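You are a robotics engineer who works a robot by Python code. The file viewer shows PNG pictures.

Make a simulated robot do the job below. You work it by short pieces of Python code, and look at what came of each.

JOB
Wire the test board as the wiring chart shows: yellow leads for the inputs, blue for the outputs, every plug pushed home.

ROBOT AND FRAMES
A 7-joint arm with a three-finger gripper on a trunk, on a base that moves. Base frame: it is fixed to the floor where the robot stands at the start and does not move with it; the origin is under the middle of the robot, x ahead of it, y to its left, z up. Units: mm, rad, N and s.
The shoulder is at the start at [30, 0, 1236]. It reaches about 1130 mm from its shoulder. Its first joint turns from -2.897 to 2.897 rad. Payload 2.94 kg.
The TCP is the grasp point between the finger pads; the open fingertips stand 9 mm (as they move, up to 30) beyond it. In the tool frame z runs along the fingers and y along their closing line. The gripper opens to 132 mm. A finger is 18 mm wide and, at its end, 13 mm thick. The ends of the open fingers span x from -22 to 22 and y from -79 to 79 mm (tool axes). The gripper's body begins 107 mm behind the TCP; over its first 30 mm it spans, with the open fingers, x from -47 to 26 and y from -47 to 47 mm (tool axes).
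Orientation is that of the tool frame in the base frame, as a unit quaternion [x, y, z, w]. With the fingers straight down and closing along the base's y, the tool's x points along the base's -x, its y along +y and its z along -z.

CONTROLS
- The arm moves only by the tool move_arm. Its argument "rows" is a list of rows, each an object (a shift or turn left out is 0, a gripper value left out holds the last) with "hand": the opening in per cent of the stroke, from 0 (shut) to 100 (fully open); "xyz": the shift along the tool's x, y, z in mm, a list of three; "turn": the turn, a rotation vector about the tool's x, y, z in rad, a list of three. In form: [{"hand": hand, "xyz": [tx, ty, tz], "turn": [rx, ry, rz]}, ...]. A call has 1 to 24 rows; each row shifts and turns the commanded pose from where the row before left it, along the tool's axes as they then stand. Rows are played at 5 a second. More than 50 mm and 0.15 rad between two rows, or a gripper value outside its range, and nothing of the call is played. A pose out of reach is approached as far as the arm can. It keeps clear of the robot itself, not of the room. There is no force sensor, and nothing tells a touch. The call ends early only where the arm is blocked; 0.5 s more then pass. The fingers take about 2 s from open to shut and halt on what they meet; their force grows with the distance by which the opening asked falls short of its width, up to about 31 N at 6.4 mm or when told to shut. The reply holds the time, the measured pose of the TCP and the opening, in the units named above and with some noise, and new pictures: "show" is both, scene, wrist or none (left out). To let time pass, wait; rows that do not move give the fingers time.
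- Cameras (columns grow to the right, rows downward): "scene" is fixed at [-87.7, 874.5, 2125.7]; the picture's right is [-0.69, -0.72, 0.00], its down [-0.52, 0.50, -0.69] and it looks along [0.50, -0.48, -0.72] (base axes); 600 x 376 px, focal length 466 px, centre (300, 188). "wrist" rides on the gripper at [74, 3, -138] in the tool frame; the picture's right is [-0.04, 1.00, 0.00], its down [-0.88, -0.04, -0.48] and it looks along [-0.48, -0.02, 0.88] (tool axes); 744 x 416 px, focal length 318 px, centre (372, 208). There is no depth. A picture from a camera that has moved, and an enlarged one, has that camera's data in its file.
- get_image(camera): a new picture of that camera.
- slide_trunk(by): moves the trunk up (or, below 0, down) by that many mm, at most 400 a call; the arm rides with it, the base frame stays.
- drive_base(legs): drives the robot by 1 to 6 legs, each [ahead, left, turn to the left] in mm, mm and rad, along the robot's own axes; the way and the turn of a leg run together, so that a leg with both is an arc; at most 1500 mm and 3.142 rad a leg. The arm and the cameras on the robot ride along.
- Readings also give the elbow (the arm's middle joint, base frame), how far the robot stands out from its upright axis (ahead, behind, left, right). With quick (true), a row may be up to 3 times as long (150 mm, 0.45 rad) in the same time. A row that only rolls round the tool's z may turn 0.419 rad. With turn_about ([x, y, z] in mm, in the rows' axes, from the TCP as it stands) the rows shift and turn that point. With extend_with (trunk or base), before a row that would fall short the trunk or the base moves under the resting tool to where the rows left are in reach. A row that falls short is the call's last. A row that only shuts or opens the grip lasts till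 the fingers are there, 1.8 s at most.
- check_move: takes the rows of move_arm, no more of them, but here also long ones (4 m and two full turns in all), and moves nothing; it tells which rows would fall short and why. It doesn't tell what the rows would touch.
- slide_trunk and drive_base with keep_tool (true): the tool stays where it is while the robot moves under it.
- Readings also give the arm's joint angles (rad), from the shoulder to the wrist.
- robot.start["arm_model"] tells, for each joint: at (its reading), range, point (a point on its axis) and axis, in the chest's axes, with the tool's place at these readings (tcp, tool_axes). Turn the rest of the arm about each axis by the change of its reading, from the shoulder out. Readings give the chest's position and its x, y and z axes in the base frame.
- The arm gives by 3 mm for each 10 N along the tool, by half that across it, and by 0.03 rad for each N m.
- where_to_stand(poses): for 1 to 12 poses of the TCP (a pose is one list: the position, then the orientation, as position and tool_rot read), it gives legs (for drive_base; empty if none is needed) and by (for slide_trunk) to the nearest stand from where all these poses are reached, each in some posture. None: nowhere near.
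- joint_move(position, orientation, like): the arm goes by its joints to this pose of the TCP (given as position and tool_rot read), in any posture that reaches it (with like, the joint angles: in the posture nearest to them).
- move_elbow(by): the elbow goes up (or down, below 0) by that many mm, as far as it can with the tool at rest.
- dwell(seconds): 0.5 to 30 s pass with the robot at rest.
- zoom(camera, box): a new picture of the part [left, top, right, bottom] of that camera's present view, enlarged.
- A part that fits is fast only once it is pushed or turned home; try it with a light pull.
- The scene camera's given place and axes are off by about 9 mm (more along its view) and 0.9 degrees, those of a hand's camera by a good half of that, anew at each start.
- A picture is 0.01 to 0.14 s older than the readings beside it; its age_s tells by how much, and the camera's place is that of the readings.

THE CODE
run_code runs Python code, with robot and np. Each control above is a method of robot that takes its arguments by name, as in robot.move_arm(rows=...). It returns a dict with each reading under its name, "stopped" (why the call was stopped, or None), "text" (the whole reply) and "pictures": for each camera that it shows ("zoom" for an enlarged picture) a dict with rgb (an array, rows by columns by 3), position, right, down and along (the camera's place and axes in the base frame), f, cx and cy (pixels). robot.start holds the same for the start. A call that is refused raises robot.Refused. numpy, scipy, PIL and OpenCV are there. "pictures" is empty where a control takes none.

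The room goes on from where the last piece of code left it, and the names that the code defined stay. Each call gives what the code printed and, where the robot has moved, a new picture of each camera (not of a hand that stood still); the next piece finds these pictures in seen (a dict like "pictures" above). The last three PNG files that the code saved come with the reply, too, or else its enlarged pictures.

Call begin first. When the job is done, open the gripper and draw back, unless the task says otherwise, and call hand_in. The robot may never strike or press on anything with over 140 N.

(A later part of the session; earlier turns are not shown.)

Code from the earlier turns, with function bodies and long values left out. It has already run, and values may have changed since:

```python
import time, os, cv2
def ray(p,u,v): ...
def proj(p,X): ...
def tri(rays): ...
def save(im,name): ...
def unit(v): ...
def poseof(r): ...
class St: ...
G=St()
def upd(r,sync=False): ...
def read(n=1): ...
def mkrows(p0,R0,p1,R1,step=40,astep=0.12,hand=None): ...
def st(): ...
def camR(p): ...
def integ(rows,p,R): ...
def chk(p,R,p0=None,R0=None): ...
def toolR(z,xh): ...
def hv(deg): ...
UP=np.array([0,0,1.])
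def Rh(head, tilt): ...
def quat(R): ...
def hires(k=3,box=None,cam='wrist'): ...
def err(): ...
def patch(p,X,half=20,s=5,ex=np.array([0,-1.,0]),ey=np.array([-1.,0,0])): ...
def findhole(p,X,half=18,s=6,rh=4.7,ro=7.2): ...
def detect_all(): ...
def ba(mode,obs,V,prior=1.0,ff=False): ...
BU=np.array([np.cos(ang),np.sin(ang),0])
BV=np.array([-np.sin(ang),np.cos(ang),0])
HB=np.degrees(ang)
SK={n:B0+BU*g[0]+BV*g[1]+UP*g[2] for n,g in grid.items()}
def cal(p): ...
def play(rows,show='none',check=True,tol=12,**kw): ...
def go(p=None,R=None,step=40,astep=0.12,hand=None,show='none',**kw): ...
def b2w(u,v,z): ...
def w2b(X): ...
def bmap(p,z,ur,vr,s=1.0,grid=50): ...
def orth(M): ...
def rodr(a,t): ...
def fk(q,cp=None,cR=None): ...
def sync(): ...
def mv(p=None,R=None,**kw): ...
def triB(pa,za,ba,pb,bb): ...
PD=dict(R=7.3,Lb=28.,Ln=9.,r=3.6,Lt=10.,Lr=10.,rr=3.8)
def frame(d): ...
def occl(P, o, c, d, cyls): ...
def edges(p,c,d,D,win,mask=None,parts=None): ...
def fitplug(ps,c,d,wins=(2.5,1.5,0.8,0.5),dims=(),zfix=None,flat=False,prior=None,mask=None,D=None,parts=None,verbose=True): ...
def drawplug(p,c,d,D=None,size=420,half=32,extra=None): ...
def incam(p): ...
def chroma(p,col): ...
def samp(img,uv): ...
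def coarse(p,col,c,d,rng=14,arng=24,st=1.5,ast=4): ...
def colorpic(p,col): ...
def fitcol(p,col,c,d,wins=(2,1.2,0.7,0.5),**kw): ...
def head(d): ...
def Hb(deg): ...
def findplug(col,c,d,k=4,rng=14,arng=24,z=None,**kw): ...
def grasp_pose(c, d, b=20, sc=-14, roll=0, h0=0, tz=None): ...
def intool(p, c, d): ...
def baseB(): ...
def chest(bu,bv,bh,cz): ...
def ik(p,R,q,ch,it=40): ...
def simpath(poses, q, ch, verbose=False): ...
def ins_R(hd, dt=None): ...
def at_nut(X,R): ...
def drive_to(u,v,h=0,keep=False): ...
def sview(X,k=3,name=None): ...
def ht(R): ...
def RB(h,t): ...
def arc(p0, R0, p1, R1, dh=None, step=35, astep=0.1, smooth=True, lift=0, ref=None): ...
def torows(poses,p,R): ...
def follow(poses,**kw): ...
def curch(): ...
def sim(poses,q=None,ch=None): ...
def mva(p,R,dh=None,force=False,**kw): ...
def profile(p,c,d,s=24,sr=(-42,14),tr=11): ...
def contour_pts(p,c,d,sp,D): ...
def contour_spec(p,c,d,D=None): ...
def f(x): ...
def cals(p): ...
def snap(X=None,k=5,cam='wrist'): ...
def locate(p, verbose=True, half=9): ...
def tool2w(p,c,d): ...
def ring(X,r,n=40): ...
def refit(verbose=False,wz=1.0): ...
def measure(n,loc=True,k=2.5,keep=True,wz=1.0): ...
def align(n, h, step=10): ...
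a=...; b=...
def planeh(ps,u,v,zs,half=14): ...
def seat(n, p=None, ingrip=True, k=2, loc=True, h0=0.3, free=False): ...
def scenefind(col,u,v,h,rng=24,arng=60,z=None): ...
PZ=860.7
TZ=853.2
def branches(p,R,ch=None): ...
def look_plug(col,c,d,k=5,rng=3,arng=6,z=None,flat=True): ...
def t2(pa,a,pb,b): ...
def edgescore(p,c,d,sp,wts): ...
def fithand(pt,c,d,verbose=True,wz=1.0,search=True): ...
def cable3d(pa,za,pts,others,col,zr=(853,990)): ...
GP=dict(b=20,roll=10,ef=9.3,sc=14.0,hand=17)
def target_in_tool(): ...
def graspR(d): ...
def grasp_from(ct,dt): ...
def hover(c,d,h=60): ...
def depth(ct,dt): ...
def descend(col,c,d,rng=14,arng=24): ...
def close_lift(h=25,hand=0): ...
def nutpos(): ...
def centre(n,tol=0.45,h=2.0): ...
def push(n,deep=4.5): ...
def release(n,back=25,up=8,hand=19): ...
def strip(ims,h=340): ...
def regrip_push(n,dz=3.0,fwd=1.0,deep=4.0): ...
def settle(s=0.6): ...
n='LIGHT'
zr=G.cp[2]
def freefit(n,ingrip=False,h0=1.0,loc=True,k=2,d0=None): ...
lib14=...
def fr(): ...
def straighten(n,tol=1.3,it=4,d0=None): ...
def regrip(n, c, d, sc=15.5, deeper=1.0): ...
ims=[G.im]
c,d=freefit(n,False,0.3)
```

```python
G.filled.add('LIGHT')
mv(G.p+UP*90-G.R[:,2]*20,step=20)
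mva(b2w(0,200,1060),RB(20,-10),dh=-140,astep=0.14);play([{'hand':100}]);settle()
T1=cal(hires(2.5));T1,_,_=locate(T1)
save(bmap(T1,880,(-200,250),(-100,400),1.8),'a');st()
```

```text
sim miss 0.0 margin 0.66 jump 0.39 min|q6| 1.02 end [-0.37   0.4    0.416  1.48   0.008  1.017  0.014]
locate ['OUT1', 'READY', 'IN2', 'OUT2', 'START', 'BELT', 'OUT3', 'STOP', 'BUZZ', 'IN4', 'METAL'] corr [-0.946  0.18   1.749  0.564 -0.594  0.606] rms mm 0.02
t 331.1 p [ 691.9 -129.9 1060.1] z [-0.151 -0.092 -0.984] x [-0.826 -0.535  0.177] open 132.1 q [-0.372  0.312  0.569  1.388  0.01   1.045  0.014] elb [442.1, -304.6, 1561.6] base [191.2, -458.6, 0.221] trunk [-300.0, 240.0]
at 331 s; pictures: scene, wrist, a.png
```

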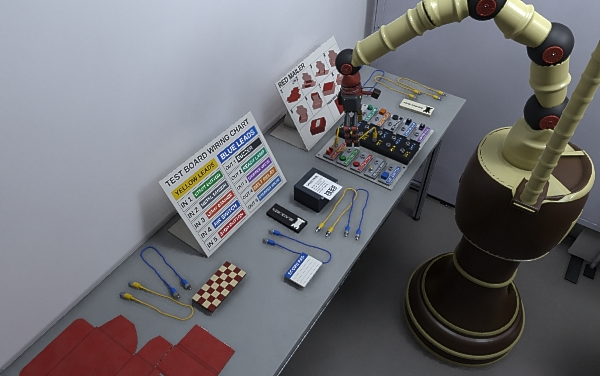

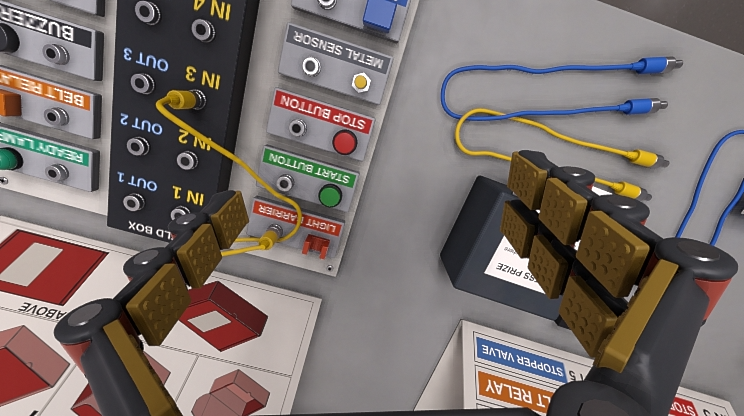

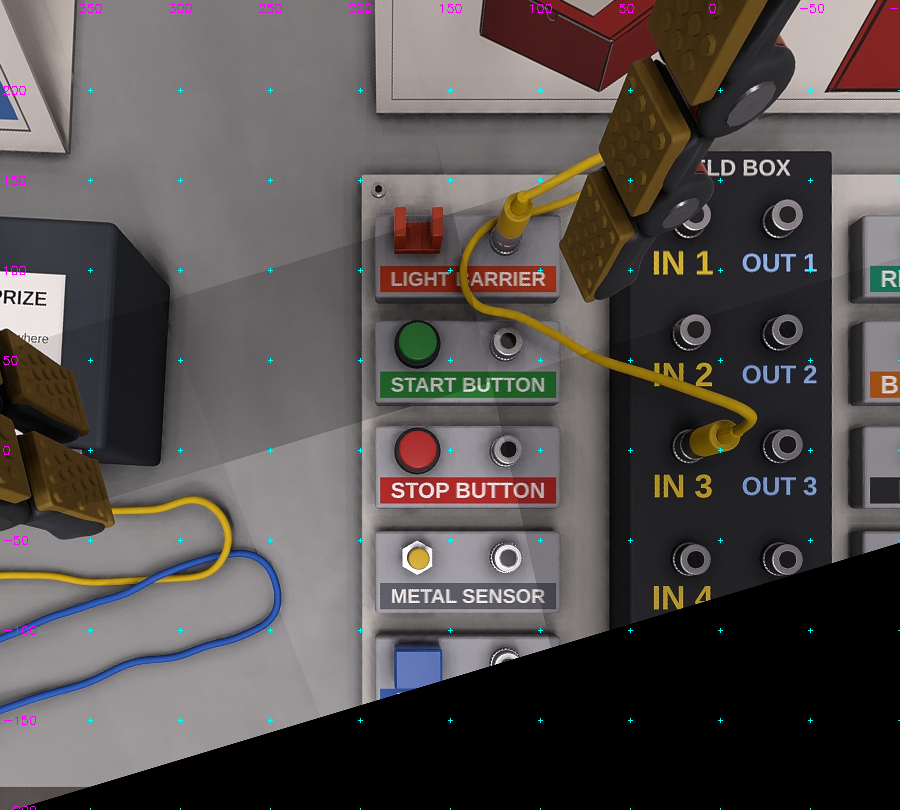

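```python
def push(n,deep=4.0):
    ims=[G.im];sync();z0=G.cw[2]-SK[n][2];cz0=G.cp[2];lat=SK[n]-(G.cw+G.dw*11);lat[2]=0
    hc=lambda:z0+G.cp[2]-cz0
    def to(h,lat=0): go(G.cp+UP*(h-hc())+lat,step=1.5);settle(0.5)
    to(7.5,lat);print('lag',G.p-G.cp);g=seat(n,h0=7.5);ims.append(G.im);G.ims=ims
    if g>9.6:
        print('pin did not enter');to(13);return False
    to(-deep);print('pushed, lag',G.p-G.cp,G.r['opening']);c,d=freefit(n,True,0.3);ims.append(G.im);g=c[2]-SK[n][2]
    if g>0.6:
        to(-deep-2);print('pushed more, lag',G.p-G.cp);c,d=freefit(n,True,g);g=c[2]-SK[n][2]
    if g>0.6:
        print('NOT HOME');to(g);return False
    to(2.0);print('pull, lag',G.p-G.cp);to(-3.5);to(-0.3);return True
def release(n,back=22,up=8,hand=19):
    play([{'hand':hand}]);settle(0.5)
    go(G.cp-G.R[:,2]*back+UP*up,step=8);settle(0.6);G.filled.add(n)
    c,d=freefit(n,False,0.2);G.ims.append(G.im);G.last=(c,d);return c[2]-SK[n][2],np.degrees(np.arccos(-d[2]))
GP['sc']=14.5
c=b2w(-37,508,PZ);d=Hb(89)
hp,hR=hover(c,d)
mva(hp+UP*90,hR);play([{'hand':GP['hand']}]);mva(hp,hR);settle()
c,d=descend('y',c,d)
save(strip(G.ims+[sview(c,4)],300),'a')
```

```text
sim miss 0.0 margin 0.81 jump 0.15 min|q6| 0.75 end [-0.637  0.579  0.357  1.343  0.522  0.845 -1.236]
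sim miss 0.0 margin 0.81 jump 0.24 min|q6| 0.73 end [-0.635  0.712  0.361  1.342  0.596  0.73  -1.34 ]
inliers [(116, 119)]
score 1.15 nut [-38.748 502.082 859.687] head 88.7 pitch -0.8 in tool [11.448 -5.761 87.403] [-0.934 -0.004  0.356]
inliers [(110, 113)]
score 1.01 nut [-39.392 502.397 859.548] head 88.7 pitch -0.6 in tool [-10.207  -4.166  45.771] [-0.938 -0.003  0.346]
inliers [(96, 113)]
score 0.95 nut [-38.471 503.359 860.165] head 88.7 pitch -0.3 in tool [-12.031   0.987  36.904] [-0.936 -0.003  0.352]
last step [-1.186 -0.009 -4.905]
meas-cmd [0.286 1.209 0.405] rot [1.264 1.5   0.088]
inliers [(91, 111)]
score 0.89 nut [-38.897 502.042 860.392] head 88.6 pitch -0.4 in tool [-13.059   1.011  31.812] [-0.936 -0.003  0.352]
depth past axis: outer finger 9.7 thumb 5.1 third 0.6; nut ahead of centre 14.0 side 0.36
at 343 s; pictures: scene, wrist, a.png
```

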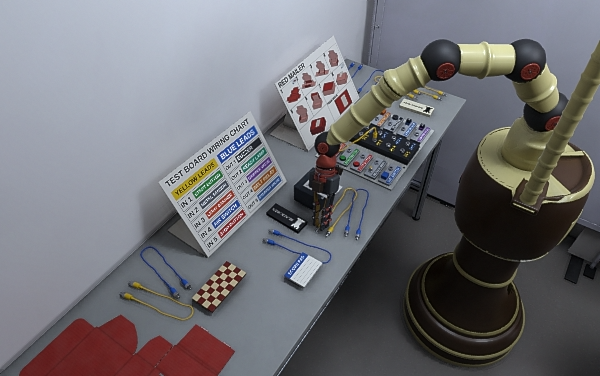

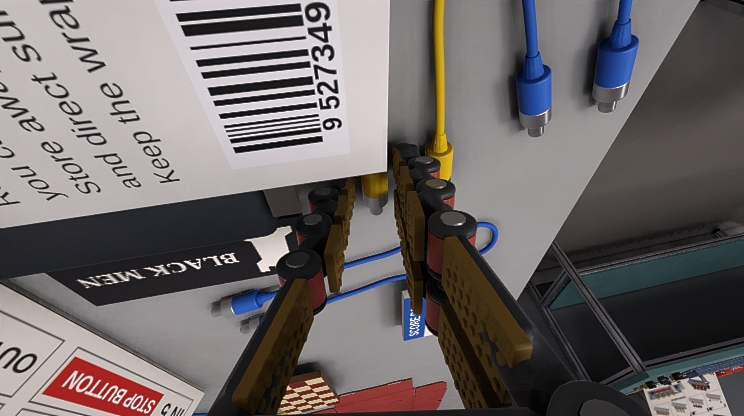

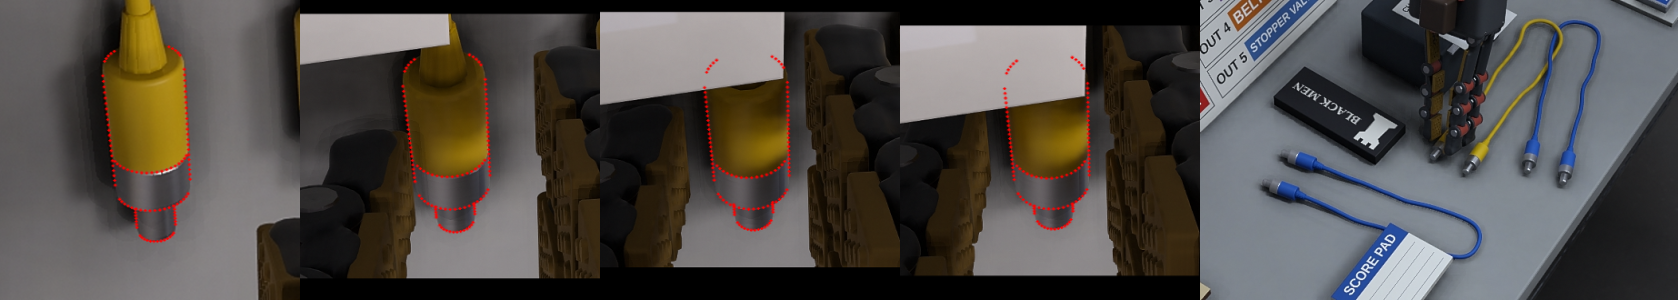

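```python
close_lift(25);ims=[G.im]
mv(G.p+UP*35-BU*40,step=15)
for u,v,z in[(-80,470,1020),(-70,430,1130),(-60,400,1230)]:
    mv(at_nut(b2w(u,v,z),G.R),step=15);settle(0.5);ims.append(sview(b2w(-80,380,900),3.2)[:,100:520])
print(G.r['opening']);save(strip(ims),'a')
```

```text
inliers [(54, 111)]
in hand [-13.117   0.65   31.712] [-0.936  0.003  0.353] moved [-0.058 -0.362 -0.1  ]
opening 14.6 depth past axis: outer finger 9.8 thumb 5.3 third 0.7; nut ahead of centre 14.0
14.6
at 357 s; pictures: scene, wrist, a.png
```

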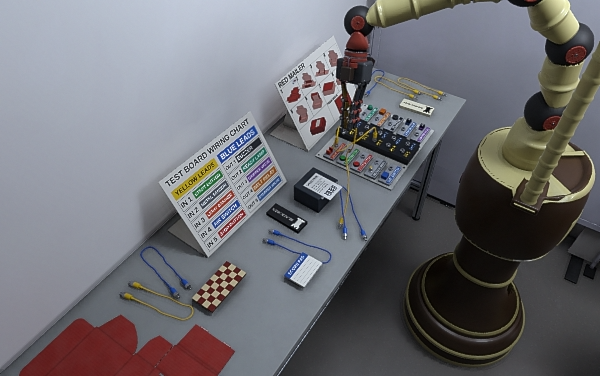

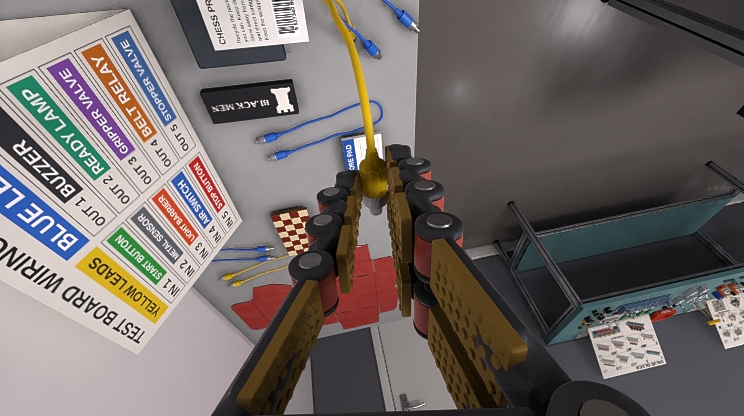

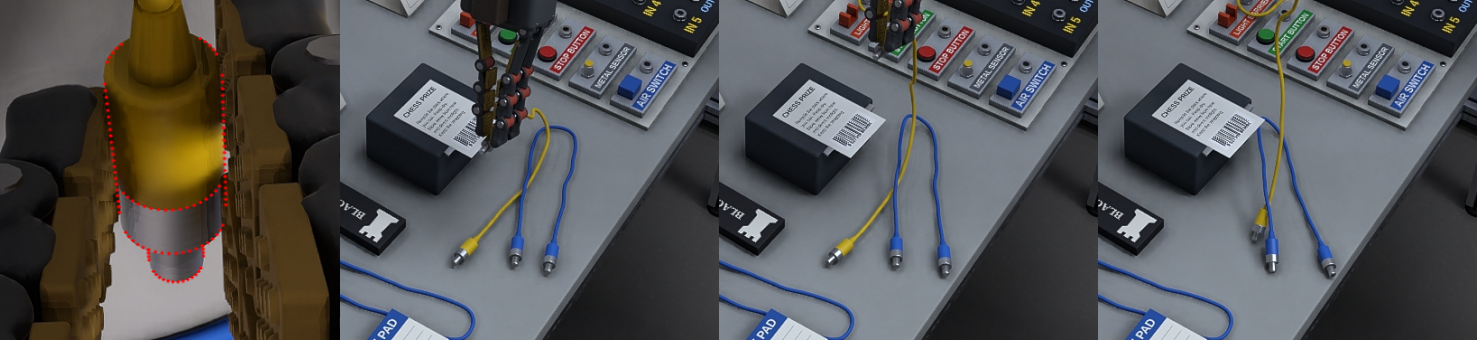

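```python
ims=[sview(b2w(-110,420,880),6)[:,120:520]]
for u,v,z in[(-50,420,1265),(-45,430,1300)]:
    mv(at_nut(b2w(u,v,z),G.R),step=6);settle(0.7);ims.append(sview(b2w(-110,420,880),6)[:,120:520])
save(strip(ims),'a')
```

```text
at 363 s; pictures: scene, wrist, a.png
```

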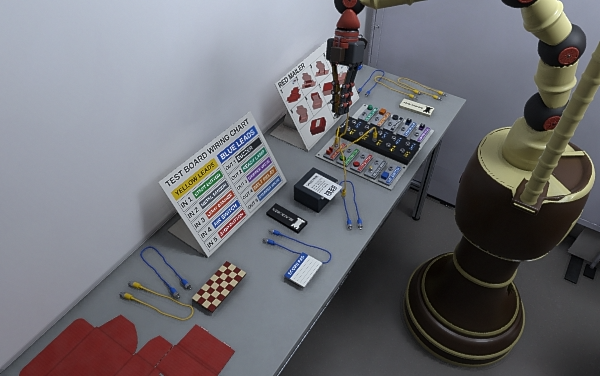

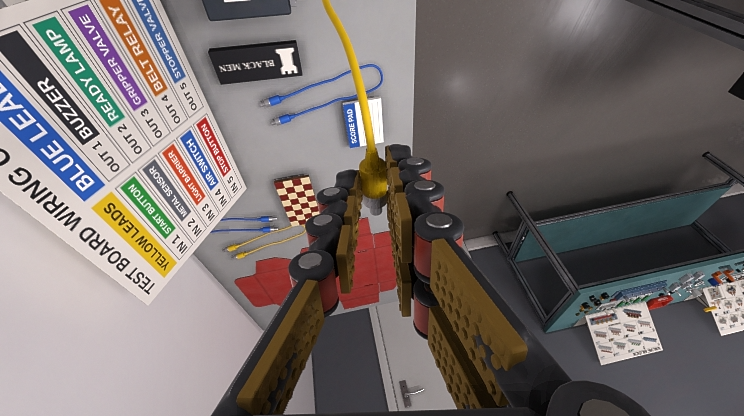

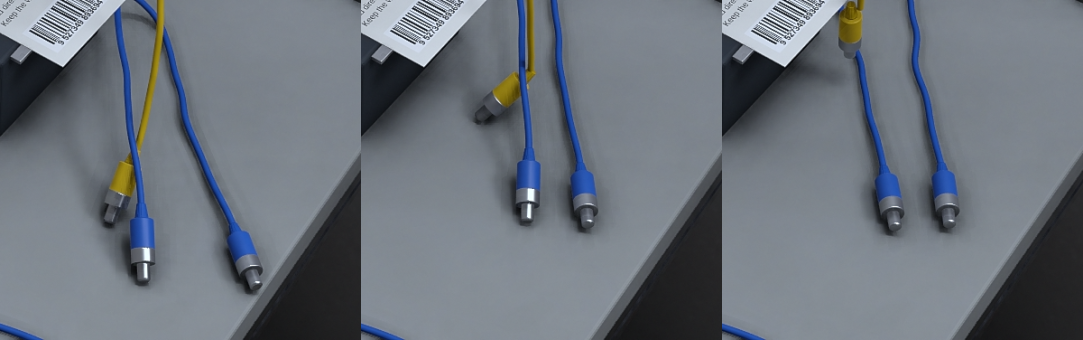

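```python
mv(at_nut(b2w(-60,420,1420),G.R),step=12);settle(1)
p=snap(b2w(-20,300,860),3,'scene');save(bmap(p,856,(-220,260),(100,560),1.5),'a')
R=ins_R(80)
for dh in(170,-190):
    sync();sim(arc(G.cp,G.cR,at_nut(b2w(0,250,1380),R),R,dh=dh))
st()
```

```text
sim miss 543.0 margin 0.01 jump 0.25 min|q6| 0.52 end [ 0.036 -0.655  1.583  0.79   1.234  1.392 -2.992]
sim miss 0.0 margin 0.06 jump 0.10 min|q6| 1.29 end [ 0.035 -0.115  0.501  1.668  1.309  1.292  1.152]
t 368.7 p [ 592.7   47.3 1442. ] z [-0.228  0.305 -0.925] x [ 0.129 -0.932 -0.339] open 14.6 q [-0.545  0.202  0.269  1.063  0.389  1.552 -0.972] elb [352.5, -327.7, 1640.2] base [191.2, -458.6, 0.221] trunk [-300.0, 240.0]
at 369 s; pictures: scene, wrist, a.png
```

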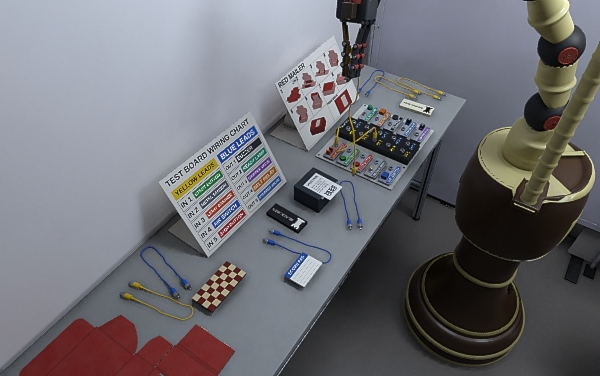

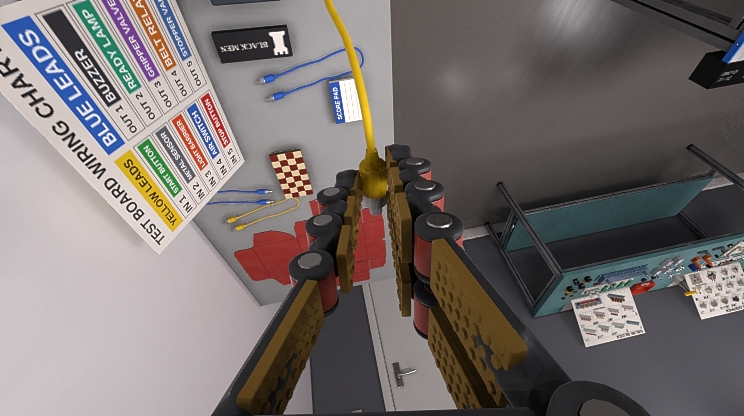

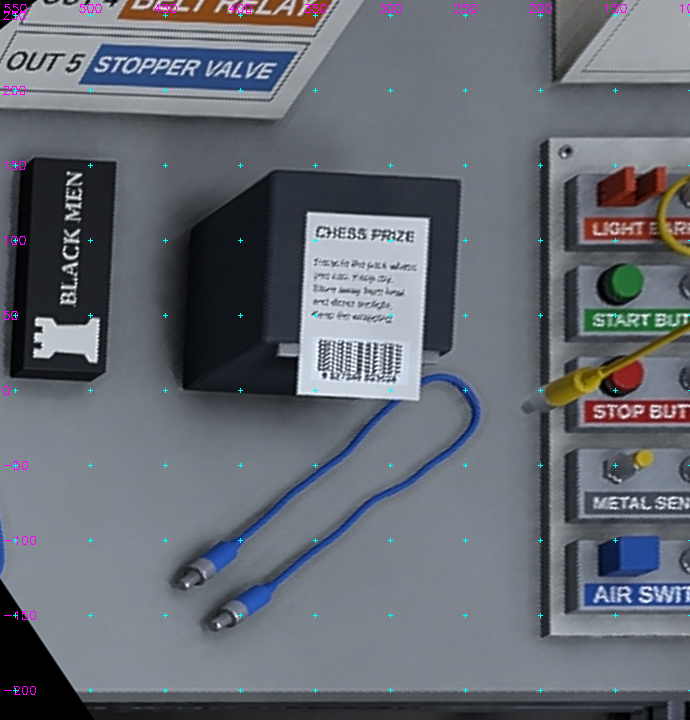

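```python
def hangpos(col,guess=None):
    # the free plug hanging from the held one, by both cameras
    ps=[snap(None,cam='scene'),None]
    g=nutpos()+fr()[0]*45-UP*300 if guess is None else guess
    a=snap(g,4,'scene');b=snap(g,2.5)
    return a,b
Ra=RB(10,-35);R=ins_R(70)
mva(at_nut(b2w(-40,330,1400),Ra),Ra,dh=-80,astep=0.13);print(G.r['opening'])
mva(at_nut(b2w(60,225,1290),R),R,dh=-120,astep=0.12);settle(2.5);st()
a,b=hangpos('y');save(strip([a['rgb'],b['rgb']],376),'a')
print(proj(a,b2w(80,270,980)))
```

```text
sim miss 352.5 margin 0.01 jump 0.21 min|q6| 1.54 end [-0.495  0.959 -0.15   0.378  0.322  1.997  0.527]
Traceback (most recent call last):
  File "code68", line 9, in <module>
    mva(at_nut(b2w(-40,330,1400),Ra),Ra,dh=-80,astep=0.13);print(G.r['opening'])
    ~~~^^^^^^^^^^^^^^^^^^^^^^^^^^^^^^^^^^^^^^^^^^^^^^^^^^^
RuntimeError: my model refuses this way
at 369 s; pictures: none, as the robot has not moved
```

```python
mva(at_nut(b2w(-70,300,1400),G.R),G.R,step=20)
mva(at_nut(b2w(20,225,1330),R),R,dh=-200,astep=0.13);print(G.r['opening'])
mva(at_nut(b2w(55,225,1280),R),R,step=12);settle(2.5);st()
a,b=hangpos('y');save(strip([a['rgb'],b['rgb']],376),'a')
```

```text
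sim miss 0.0 margin 0.46 jump 0.04 min|q6| 1.53 end [-0.354  0.033  0.324  1.277  0.394  1.536 -1.185]
sim miss 0.0 margin 0.16 jump 0.12 min|q6| 1.14 end [ 0.061 -0.152  0.549  1.775  1.418  1.142  1.058]
14.6
sim miss 0.0 margin 0.79 jump 0.03 min|q6| 1.12 end [ 0.052 -0.005  0.539  1.738  1.469  1.121  0.95 ]
t 384.4 p [ 736.2 -120.  1305.5] z [ 0.121  0.93  -0.347] x [0.055 0.343 0.938] open 14.6 q [ 0.052 -0.044  0.578  1.73   1.473  1.124  0.962] elb [358.8, -429.2, 1633.7] base [191.2, -458.6, 0.221] trunk [-300.0, 240.0]
at 384 s; pictures: scene, wrist, a.png
```

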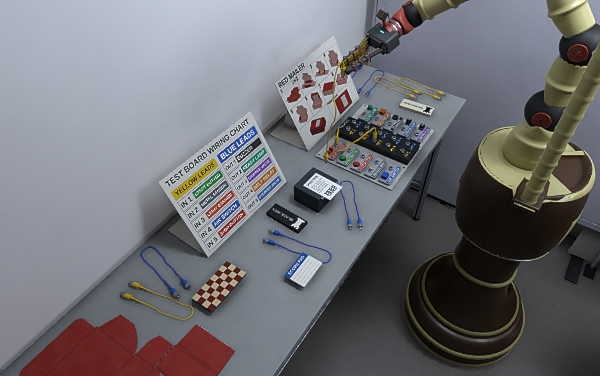

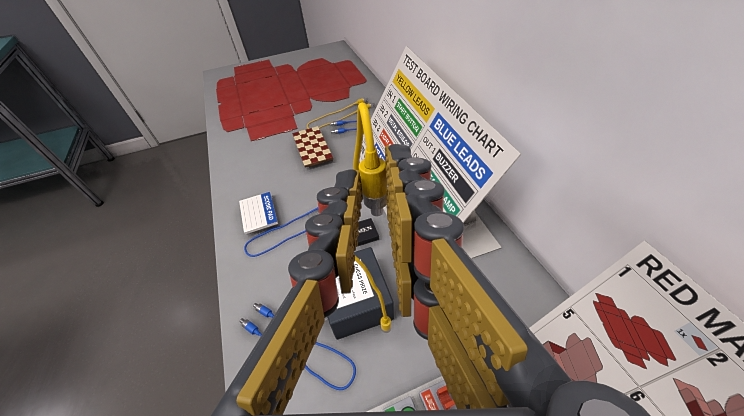

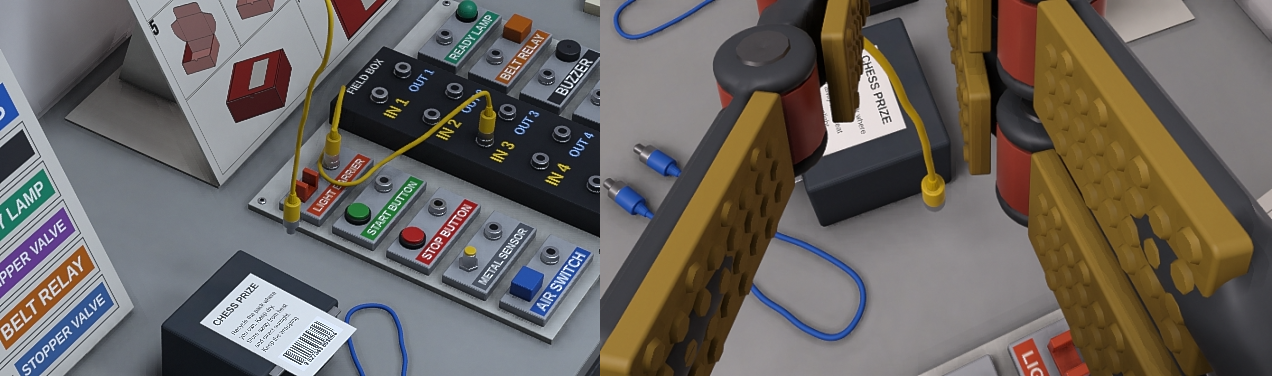

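```python
print(w2b(tri([ray(a,291,211),ray(b,333/376*416,190/376*416)])[0]))
R=ins_R(70);ims=[]
mva(at_nut(b2w(50,225,1185),R),R,step=12);settle(1)
mva(at_nut(b2w(75,150,1090),R),R,step=12);ims.append(sview(b2w(70,180,930),3.5))
mva(at_nut(b2w(110,55,1000),R),R,step=12)
mva(at_nut(SK['IN1']+UP*55,R),R,step=10);settle(1);ims.append(sview(b2w(70,180,930),3.5))
e=measure('IN1',k=2);print(G.r['opening'])
save(strip(ims+[G.im]),'a')
```

```text
[ 71.891 274.707 959.252]
sim miss 0.0 margin 0.76 jump 0.03 min|q6| 1.11 end [0.055 0.123 0.566 1.801 1.574 1.113 0.706]
sim miss 0.0 margin 0.77 jump 0.12 min|q6| 1.11 end [0.196 0.378 0.533 1.731 1.523 1.187 0.54 ]
sim miss 0.0 margin 0.76 jump 0.21 min|q6| 1.19 end [0.344 0.662 0.456 1.563 1.41  1.25  0.491]
sim miss 0.0 margin 0.74 jump 0.27 min|q6| 1.24 end [0.386 0.79  0.423 1.487 1.379 1.264 0.466]
locate ['IN1', 'START', 'IN4', 'METAL', 'AIR'] corr [-1.457  1.806  1.683 -0.29  -1.079 -0.381] rms mm 0.01
inliers [(49, 111)]
in hand [-13.449   1.147  31.461] [-0.938  0.01   0.345] moved [-0.332  0.497 -0.252]
tip-socket uvz [ 1.138  0.251 43.526] nut above top 54.53 lean deg [ 0.067 -0.341]
14.6
at 399 s; pictures: scene, wrist, a.png
```

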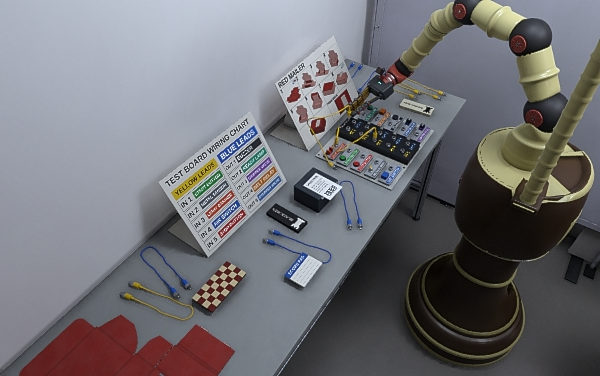

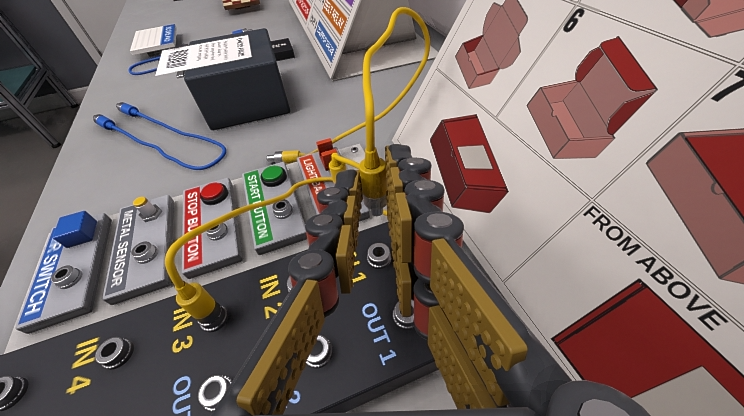

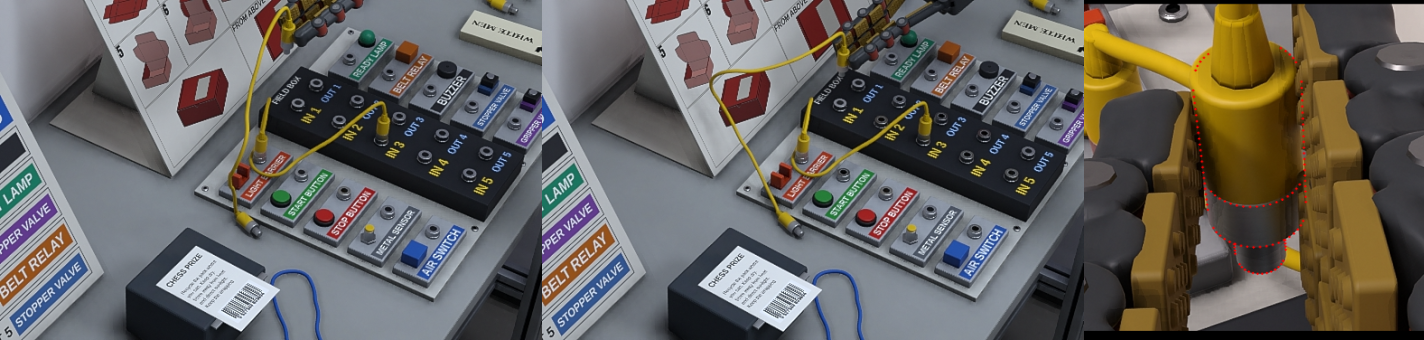

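```python
def insert(n,rel=True):
    align(n,12);e=measure(n,k=2)
    ok=centre(n);print('centred',ok)
    if not ok: G.ims=[G.im];return False
    ok=push(n);print('home',ok)
    if ok and rel: print('RESULT',n,release(n))
    return ok
ok=insert('IN1');save(strip(G.ims+[sview(b2w(70,150,900),4)]),'a')
```

```text
locate ['IN1', 'START', 'OUT3', 'STOP', 'IN4', 'METAL', 'AIR'] corr [ 0.484  2.004  2.409 -0.432 -0.78  -1.301] rms mm 0.01
inliers [(41, 113)]
in hand [-13.413   1.154  31.416] [-0.94   0.012  0.342] moved [ 0.036  0.006 -0.045]
tip-socket uvz [-0.647  0.16  11.686] nut above top 22.69 lean deg [ 0.117 -0.6  ]
locate ['IN2', 'START', 'OUT3', 'STOP', 'IN4', 'AIR'] corr [ 0.337  1.672  0.942 -1.191 -2.072 -1.104] rms mm 0.01
inliers [(47, 113)]
in hand [-13.425   1.141  31.341] [-0.941  0.014  0.339] moved [-0.011 -0.013 -0.074]
tip-socket uvz [ 1.319 -0.712  1.832] nut above top 12.83 lean deg [ 0.239 -0.059]
locate ['IN2', 'START', 'OUT3', 'STOP', 'IN4', 'METAL', 'AIR'] corr [ 0.711  2.3    1.649 -1.214 -1.511 -1.604] rms mm 0.02
inliers [(44, 113)]
in hand [-13.34    1.158  31.309] [-0.943  0.015  0.333] moved [ 0.085  0.018 -0.033]
tip-socket uvz [-0.535 -0.69   3.277] nut above top 14.28 lean deg [-0.184  0.01 ]
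locate ['IN2', 'START', 'OUT3', 'STOP', 'IN4', 'METAL', 'AIR'] corr [-1.078  1.527  1.259 -1.115  0.926  0.404] rms mm 0.02
inliers [(45, 113)]
in hand [-13.274   1.125  31.257] [-0.945  0.02   0.327] moved [ 0.065 -0.034 -0.052]
tip-socket uvz [-0.501  0.426  2.383] nut above top 13.38 lean deg [-0.052 -0.418]
locate ['IN2', 'START', 'OUT3', 'STOP', 'IN4', 'METAL', 'AIR'] corr [ 0.282  2.433  0.392 -1.263 -1.813 -1.822] rms mm 0.01
inliers [(48, 113)]
in hand [-13.261   1.091  31.194] [-0.946  0.02   0.324] moved [ 0.013 -0.033 -0.063]
tip-socket uvz [-0.029 -0.553  1.554] nut above top 12.55 lean deg [ 0.278 -0.271]
centred True
lag [-1.206 -0.946  2.453]
IN1 collar gap 8.13 lean [ 0.838 -0.275]
pushed, lag [ 0.594 -1.446  5.153] 14.6
inliers [(28, 92)]
IN1 gap -1.19 off fwd/right [0.237 0.128] top leans fwd/right deg [4.217 0.553]
pull, lag [ 0.594 -0.846 -0.247]
home True
inliers [(88, 92)]
IN1 gap -0.87 off fwd/right [ 0.047 -0.003] top leans fwd/right deg [4.607 0.203]
RESULT IN1 (np.float64(-0.8728058641978578), np.float64(4.61643810271611))
at 418 s; pictures: scene, wrist, a.png
```

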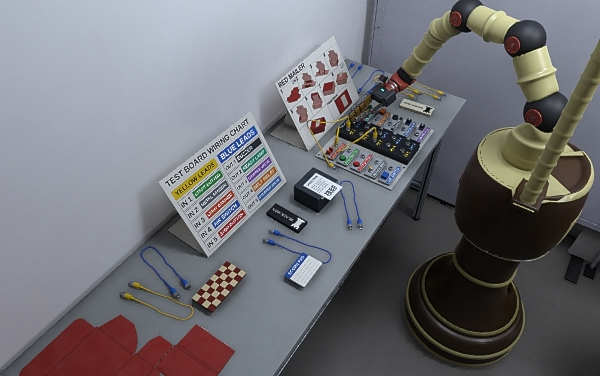

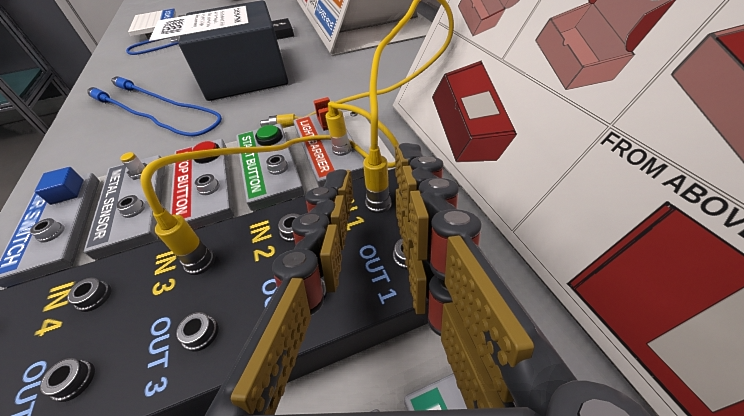

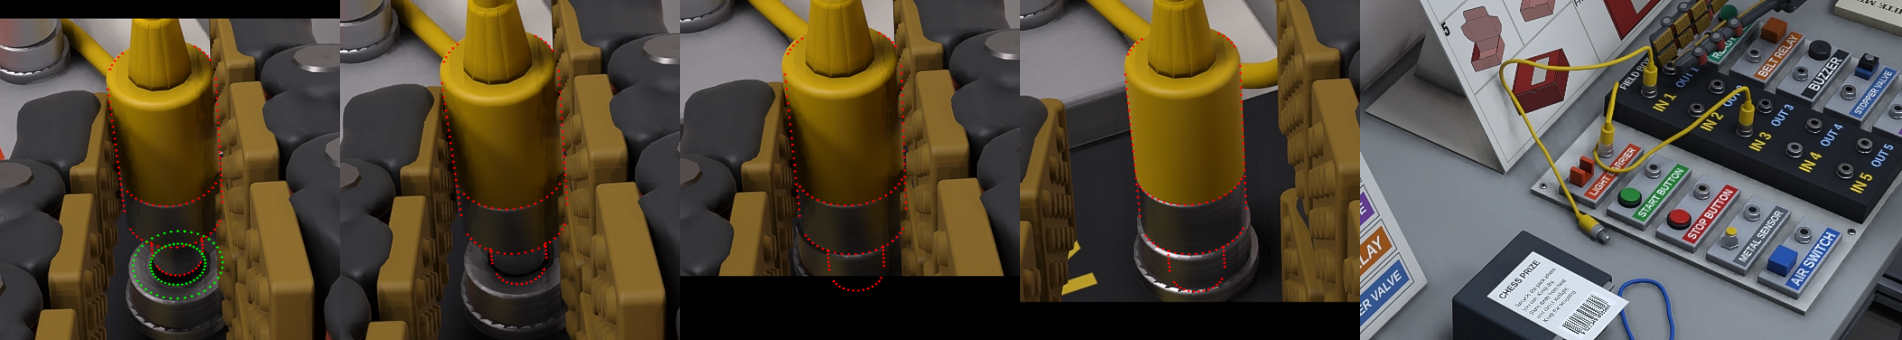

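```python
def views(ns,k=2):
    big=cal(hires(k));q,x,ob=locate(big);G.big=q;G.corr=(q['position']-big['position'],camR(q)@camR(big).T);out={}
    for n in ns:
        p=dict(snap(SK[n]+UP*12,6));p['position']=p['position']+G.corr[0];p['right'],p['down'],p['along']=(G.corr[1]@camR(p)).T;out[n]=p
    return out
def multifit(n,ps,free=True):
    c0=SK[n].copy()
    def mk(pp,P,E): return ((P-c0)[:,2]>-1.5)*1.0
    def pr(c2,d2):
        t=c2+d2*5-SK[n];s=1.0 if free else 0.12;return [t[0]/s,t[1]/s]
    best=None
    c,d,_=fitplug(ps,c0,-UP,wins=(2.5,1.5,0.8,0.5,0.4,0.4),mask=mk,prior=pr,parts=('body','ring','rear','front'))
    e=c-SK[n];print(n,'gap %.2f'%e[2],'off u,v',np.array([e@BU,e@BV]),'top leans u,v deg',np.degrees([-d@BU,-d@BV]));return c,d
ns=['IN1','IN3','LIGHT']
VA=views(ns)
mv(G.p-G.R[:,2]*40+UP*30,step=20)
mva(b2w(-60,-40,1000),RB(-150,-72));mva(b2w(-75,0,950),RB(-165,-80));play([{'hand':100}]);settle()
VB=views(ns);ims=[]
for n in ns:
    c,d=multifit(n,[VA[n],VB[n]]);ims+=[drawplug(VA[n],c,d,size=320,half=24),drawplug(VB[n],c,d,size=320,half=24)]
save(np.vstack([np.hstack(ims[0::2]),np.hstack(ims[1::2])]),'a')
```

```text
locate ['START', 'OUT3', 'STOP', 'IN4', 'OUT4', 'METAL', 'AIR'] corr [-0.364  2.025  1.434 -0.431 -2.536  0.291] rms mm 0.02
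sim miss 0.0 margin 0.41 jump 0.27 min|q6| 1.23 end [ 0.568  0.404  0.724  2.152  2.084  1.325 -0.127]
sim miss 0.0 margin 0.17 jump 0.36 min|q6| 1.40 end [ 0.288  0.734  0.744  2.182  2.577  1.84  -0.272]
locate ['OUT1', 'IN2', 'OUT2', 'START', 'OUT3', 'STOP', 'IN4', 'OUT4', 'IN5', 'OUT5'] corr [ 0.368  0.679  0.633 -2.196 -1.668 -1.426] rms mm 0.02
inliers [(77, 92), (73, 94)]
IN1 gap -0.19 off u,v [-0.036  0.025] top leans u,v deg [1.211 2.049]
inliers [(82, 92), (69, 92)]
IN3 gap -0.29 off u,v [0.11  0.001] top leans u,v deg [0.766 0.951]
inliers [(87, 92), (69, 94)]
LIGHT gap 0.27 off u,v [-0.391 -0.177] top leans u,v deg [-2.028  1.625]
at 426 s; pictures: scene, wrist, a.png
```

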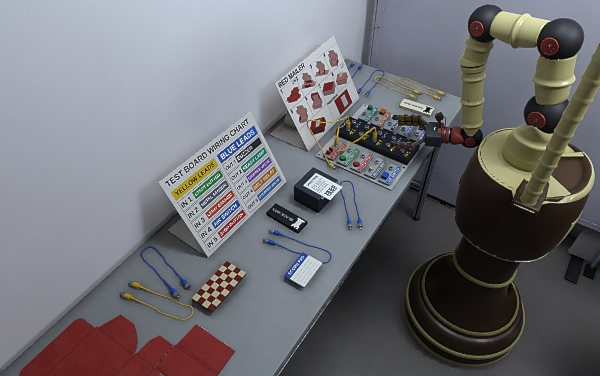

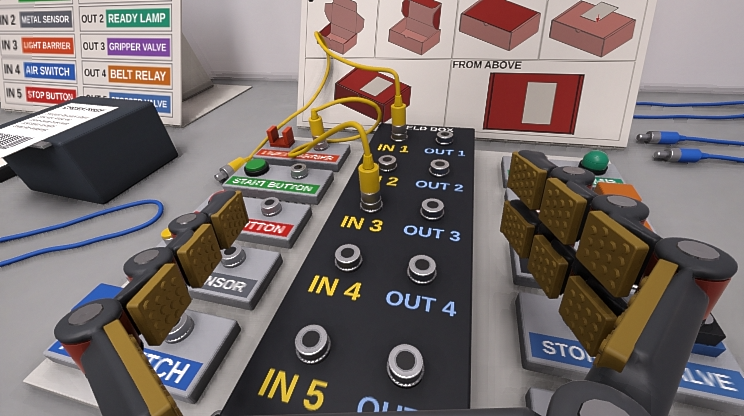

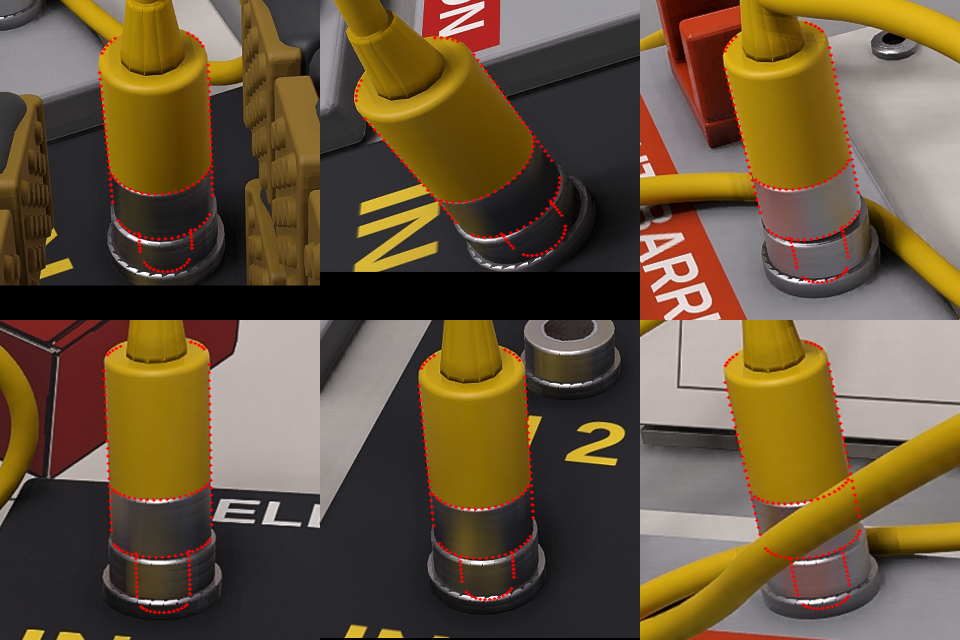

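```python
def fithand(pt,c,d,verbose=True,wz=1.0,search=True):
    c0,d0=c.copy(),d.copy();v=unit(c0-pt['position']);n=unit(np.cross(d0,[0,1,0]));w=unit(np.cross(v,[0,1,0]));g0=G.g0
    def mk(pp,P,E):
        q=P-c0;s=q@d0;y=P[:,1]-0.8
        m=(s>0.4)|(abs(y)<6.2)
        if G.inside: m&=(s<0.4)
        return m*1.0
    if search:
        f=np.log(cv2.GaussianBlur(pt['rgb'].astype(np.float32),(0,0),1.0)+12);pt['lg']=[np.ascontiguousarray(f[...,k]) for k in range(3)]
        sp=contour_spec(pt,c0,d0);P,_=contour_pts(pt,c0,d0,sp,PD);m=mk(pt,P,None)>0;sp=[a for a,k in zip(sp,m) if k];wts=np.ones(len(sp))
        best=(-1,);mid=c0-d0*18;n0=unit([d0[2],0,-d0[0]])
        for pit in(-0.09,-0.06,-0.03,0,0.03,0.06):
          for yaw in np.arange(-0.03,0.061,0.03):
            dd=unit(np.array([d0[0],yaw,d0[2]])+n0*pit)
            for ym in (0.3,0.7,1.1):
                for a in np.arange(-1.2,1.21,0.3):
                    cc=mid+w*a+dd*18;cc[1]=ym+yaw*18;s=edgescore(pt,cc,dd,sp,wts)-abs(pit)*0.2
                    if s>best[0]: best=(s,cc,dd)
        c0,d0=best[1],best[2]
    def pr(c2,d2): m=c2-18*d2;return [(m-g0)@v/0.1,d2@n/0.03,(m[1]-0.8)/0.5]
    return fitplug([pt],c0,d0,wins=(0.5,0.4,0.4),mask=mk,prior=pr,verbose=verbose)[:2]
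def close_lift(h=25,hand=0):
    play([{'hand':13}]);play([{'hand':hand}]);settle(0.5);G.g0=G.ct-18*G.dt
    go(G.cp+UP*h,step=10);settle(0.5);G.inside=False
    p,c,d=refit();G.ct,G.dt=c,d;G.im=drawplug(incam(p),c,d,size=330,half=24);print('opening',G.r['opening'],depth(c,d))
play([{'hand':GP['hand']}])
mva(b2w(-60,0,1080),RB(-165,-70))
c,d=scenefind('y',80,228,170,rng=24,arng=30)
hp,hR=hover(c,d);print(ht(hR))
sync();sim(arc(G.cp,G.cR,hp+UP*120,hR))
print(branches(hp,hR))
```

```text
sim miss 0.0 margin 0.22 jump 0.58 min|q6| 1.21 end [ 0.238 -0.005  0.792  2.343  2.638  1.213  0.008]
scene 1.14 [ 65.18  216.888 861.7  ] head 164
(np.float64(164.0), np.float64(20.283559454529712))
sim miss 269.8 margin 0.01 jump 1.74 min|q6| 0.12 end [-0.328  0.819  0.196  0.993  2.852 -1.517  0.621]
[array([-0.324,  0.953,  0.222,  1.039,  0.063,  1.313, -2.537])]
at 430 s; pictures: scene, wrist, 1365_zoom.png
```

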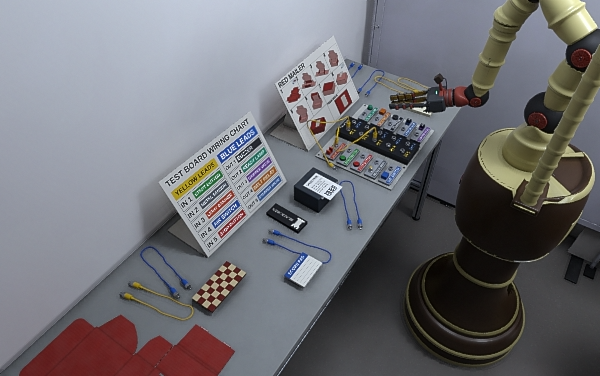

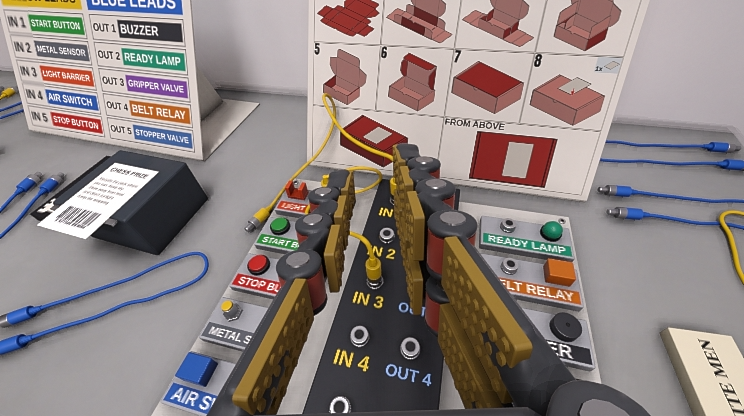

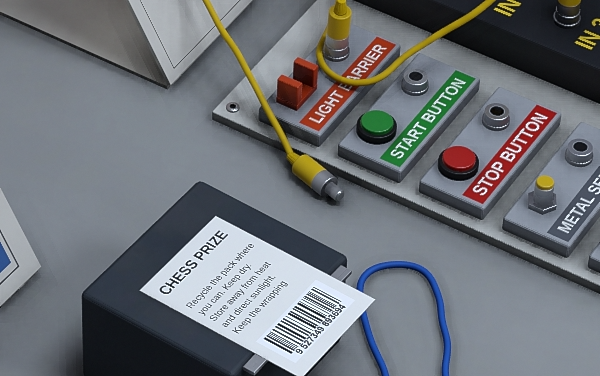

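```python
lib15=r'''
def fib(n):
    i=np.arange(n)+0.5;ph=np.arccos(1-2*i/n);th=np.pi*(1+5**0.5)*i
    return np.stack([np.cos(th)*np.sin(ph),np.sin(th)*np.sin(ph),np.cos(ph)],1)
FIB=fib(6000)
def trace(col,X0,d0,ps,n=6,step=12,first=-0.6):
    chs=[]
    for p in ps:
        ppm=p['f']/((X0-p['position'])@p['along']);chs.append(cv2.GaussianBlur(np.clip(chroma(p,col)/0.3,0,1),(0,0),max(0.8,ppm*1.2)))
    X=np.array(X0);d=unit(d0);out=[X]
    for i in range(n):
        D=FIB[FIB@d>(first if i==0 else 0.6)];sc=np.ones(len(D))
        for t in(0.6,1.0,1.4):
            P=X+D*step*t;sc*=np.prod([samp(ch,proj(p,P))+0.02 for p,ch in zip(ps,chs)],0)*(P[:,2]>TZ)
        sc*=(1+0.15*(D@d))
        j=sc.argmax();d=D[j];X=X+d*step;out.append(X);print('  ',w2b(X),'%.2f'%sc[j]**(1/3/len(ps)))
    return np.array(out)
def mark(p,X,size=376):
    im=p['rgb'].copy()
    for u in proj(p,np.array(X)): cv2.circle(im,(int(u[0]),int(u[1])),2,(255,0,0),-1)
    return im
'''
exec(lib15)
VW=views([]);a=snap(c,6,'scene');b=dict(snap(c+BU*30,4));b['position']=b['position']+G.corr[0];b['right'],b['down'],b['along']=(G.corr[1]@camR(b)).T
c2,d2,_=fitplug([a,b],c,d,wins=(3,2,1.2,0.8));print(w2b(c2),head(d2)-HB,np.degrees(np.arcsin(d2[2])))
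C=trace('y',c2-d2*38,-d2,[a,b],n=8,first=0.3)
save(strip([mark(a,C),mark(b,C)],376),'a')
```

```text
locate ['READY', 'IN2', 'BELT', 'IN4', 'OUT4'] corr [ 1.564  1.604  1.021 -1.287 -0.692 -0.081] rms mm 0.02
inliers [(64, 133), (122, 133)]
[ 63.894 217.041 861.453] 162.80200570090255 0.03322764049238354
   [109.14  200.49  867.409] 0.98
   [118.738 195.577 872.675] 0.99
   [128.638 190.898 877.585] 0.83
   [138.37  185.674 882.275] 0.81
   [147.967 179.614 886.169] 0.94
   [157.851 173.801 889.707] 0.95
   [168.005 168.253 892.889] 0.95
   [178.416 162.726 895.139] 0.96
at 430 s; pictures: a.png
```

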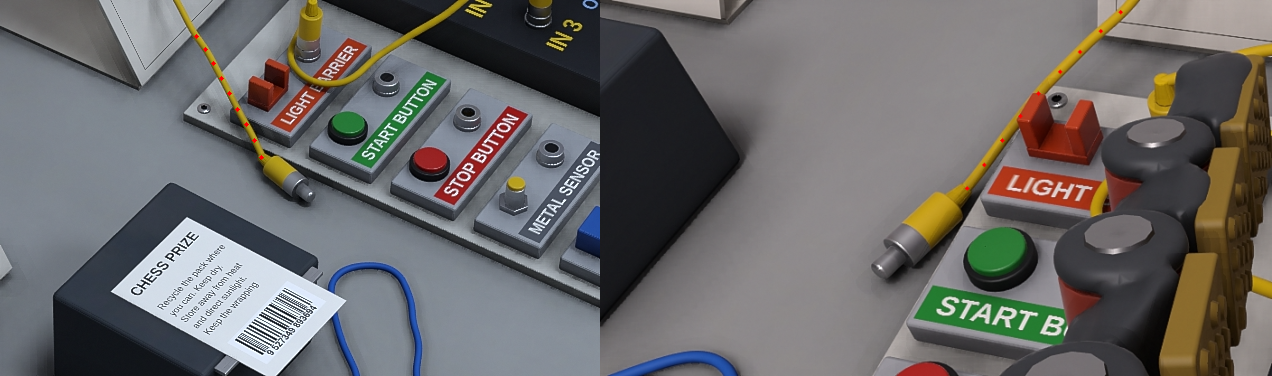

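```python
def truetool(q,t): return tool2w(q,np.array(t,float),UP)[0]
def loc(k=2,v=False):
    big=cal(hires(k));q,x,ob=locate(big,v);G.big=q;G.corr=(q['position']-big['position'],camR(q)@camR(big).T);return q
def csnap(X,k):
    p=dict(snap(X,k));p['position']=p['position']+G.corr[0];p['right'],p['down'],p['along']=(G.corr[1]@camR(p)).T;return p
X=b2w(154,176,888.3);R=RB(-31,18);bite=np.array([0,0.7,23.])
sync()
for dh in(135,-225): sim(arc(G.cp,G.cR,X-R@bite+UP*170,R,dh=dh))
mva(b2w(40,100,1090),RB(-120,-50),dh=45)
mva(X-R@bite+UP*150,R,dh=90,astep=0.14);play([{'hand':10}])
mva(X-R@bite-R[:,2]*25,R);settle()
q=loc(v=True);print(w2b(truetool(q,bite)))
mv(G.p+(X-truetool(q,bite)),R,step=6);settle();q=loc();print(w2b(truetool(q,bite)))
save(strip([csnap(X,3.5)['rgb'],sview(X,6)]),'a')
```

```text
sim miss 0.0 margin 0.24 jump 0.16 min|q6| 0.72 end [-0.364  0.468  0.37   1.376 -0.357  0.761  1.144]
sim miss 1545.8 margin 0.01 jump 2.75 min|q6| 0.74 end [-0.364  0.468  0.371  1.376 -0.357  0.761  1.144]
sim miss 0.0 margin 0.25 jump 0.15 min|q6| 0.80 end [0.144 0.168 0.571 1.842 1.428 0.805 0.758]
sim miss 0.0 margin 0.73 jump 0.14 min|q6| 0.72 end [-0.365  0.482  0.379  1.393 -0.374  0.723  1.167]
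sim miss 0.0 margin 0.83 jump 0.16 min|q6| 0.53 end [-0.371  0.646  0.397  1.42  -0.496  0.532  1.324]
locate ['OUT1', 'READY', 'IN2', 'OUT2', 'START', 'BELT'] corr [ 1.091  0.544  1.27  -1.471  0.795  0.264] rms mm 0.02
[147.269 179.656 911.745]
[153.322 176.697 890.278]
at 442 s; pictures: scene, wrist, a.png
```

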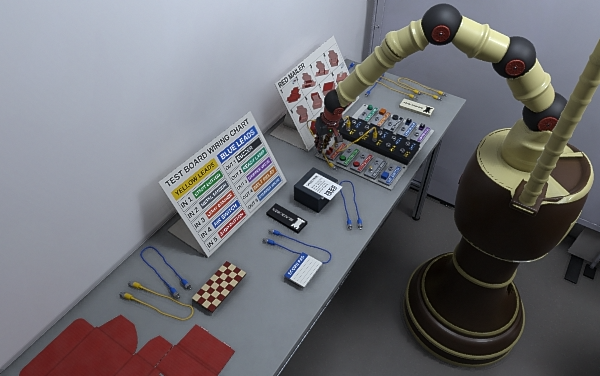

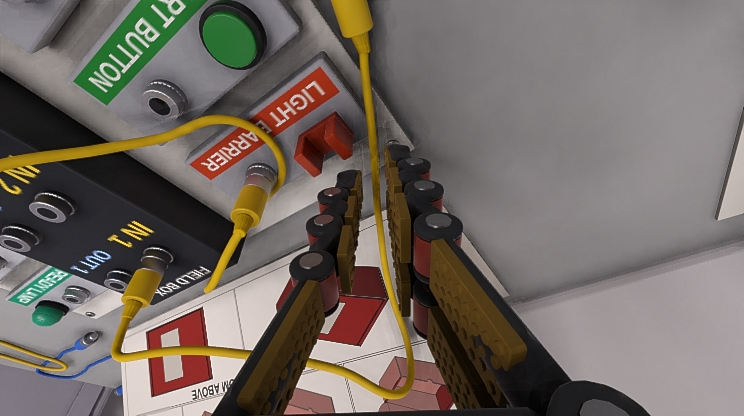

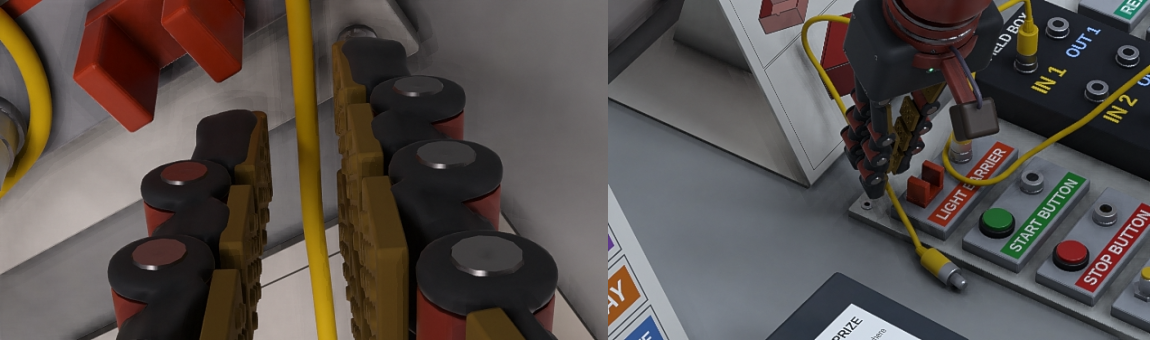

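```python
mv(G.p-UP*2.0,step=3);play([{'hand':0}]);settle(0.5)
mv(G.p+UP*60-BU*10,step=8);mv(G.p+UP*55-BU*15-BV*10,step=8);settle(2.5);print(G.r['opening'])
q=loc(v=True);Xp=truetool(q,bite);print(w2b(Xp))
a=snap(Xp-UP*40+G.R[:,0]*40,5,'scene');save(a['rgb'],'a')
```

```text
3.6
locate ['OUT1', 'READY', 'IN2', 'OUT2', 'START', 'BELT', 'BUZZ'] corr [ 0.551 -1.471  0.564 -1.622  1.111 -0.149] rms mm 0.01
[ 130.39   167.367 1003.537]
at 451 s; pictures: scene, wrist, a.png
```

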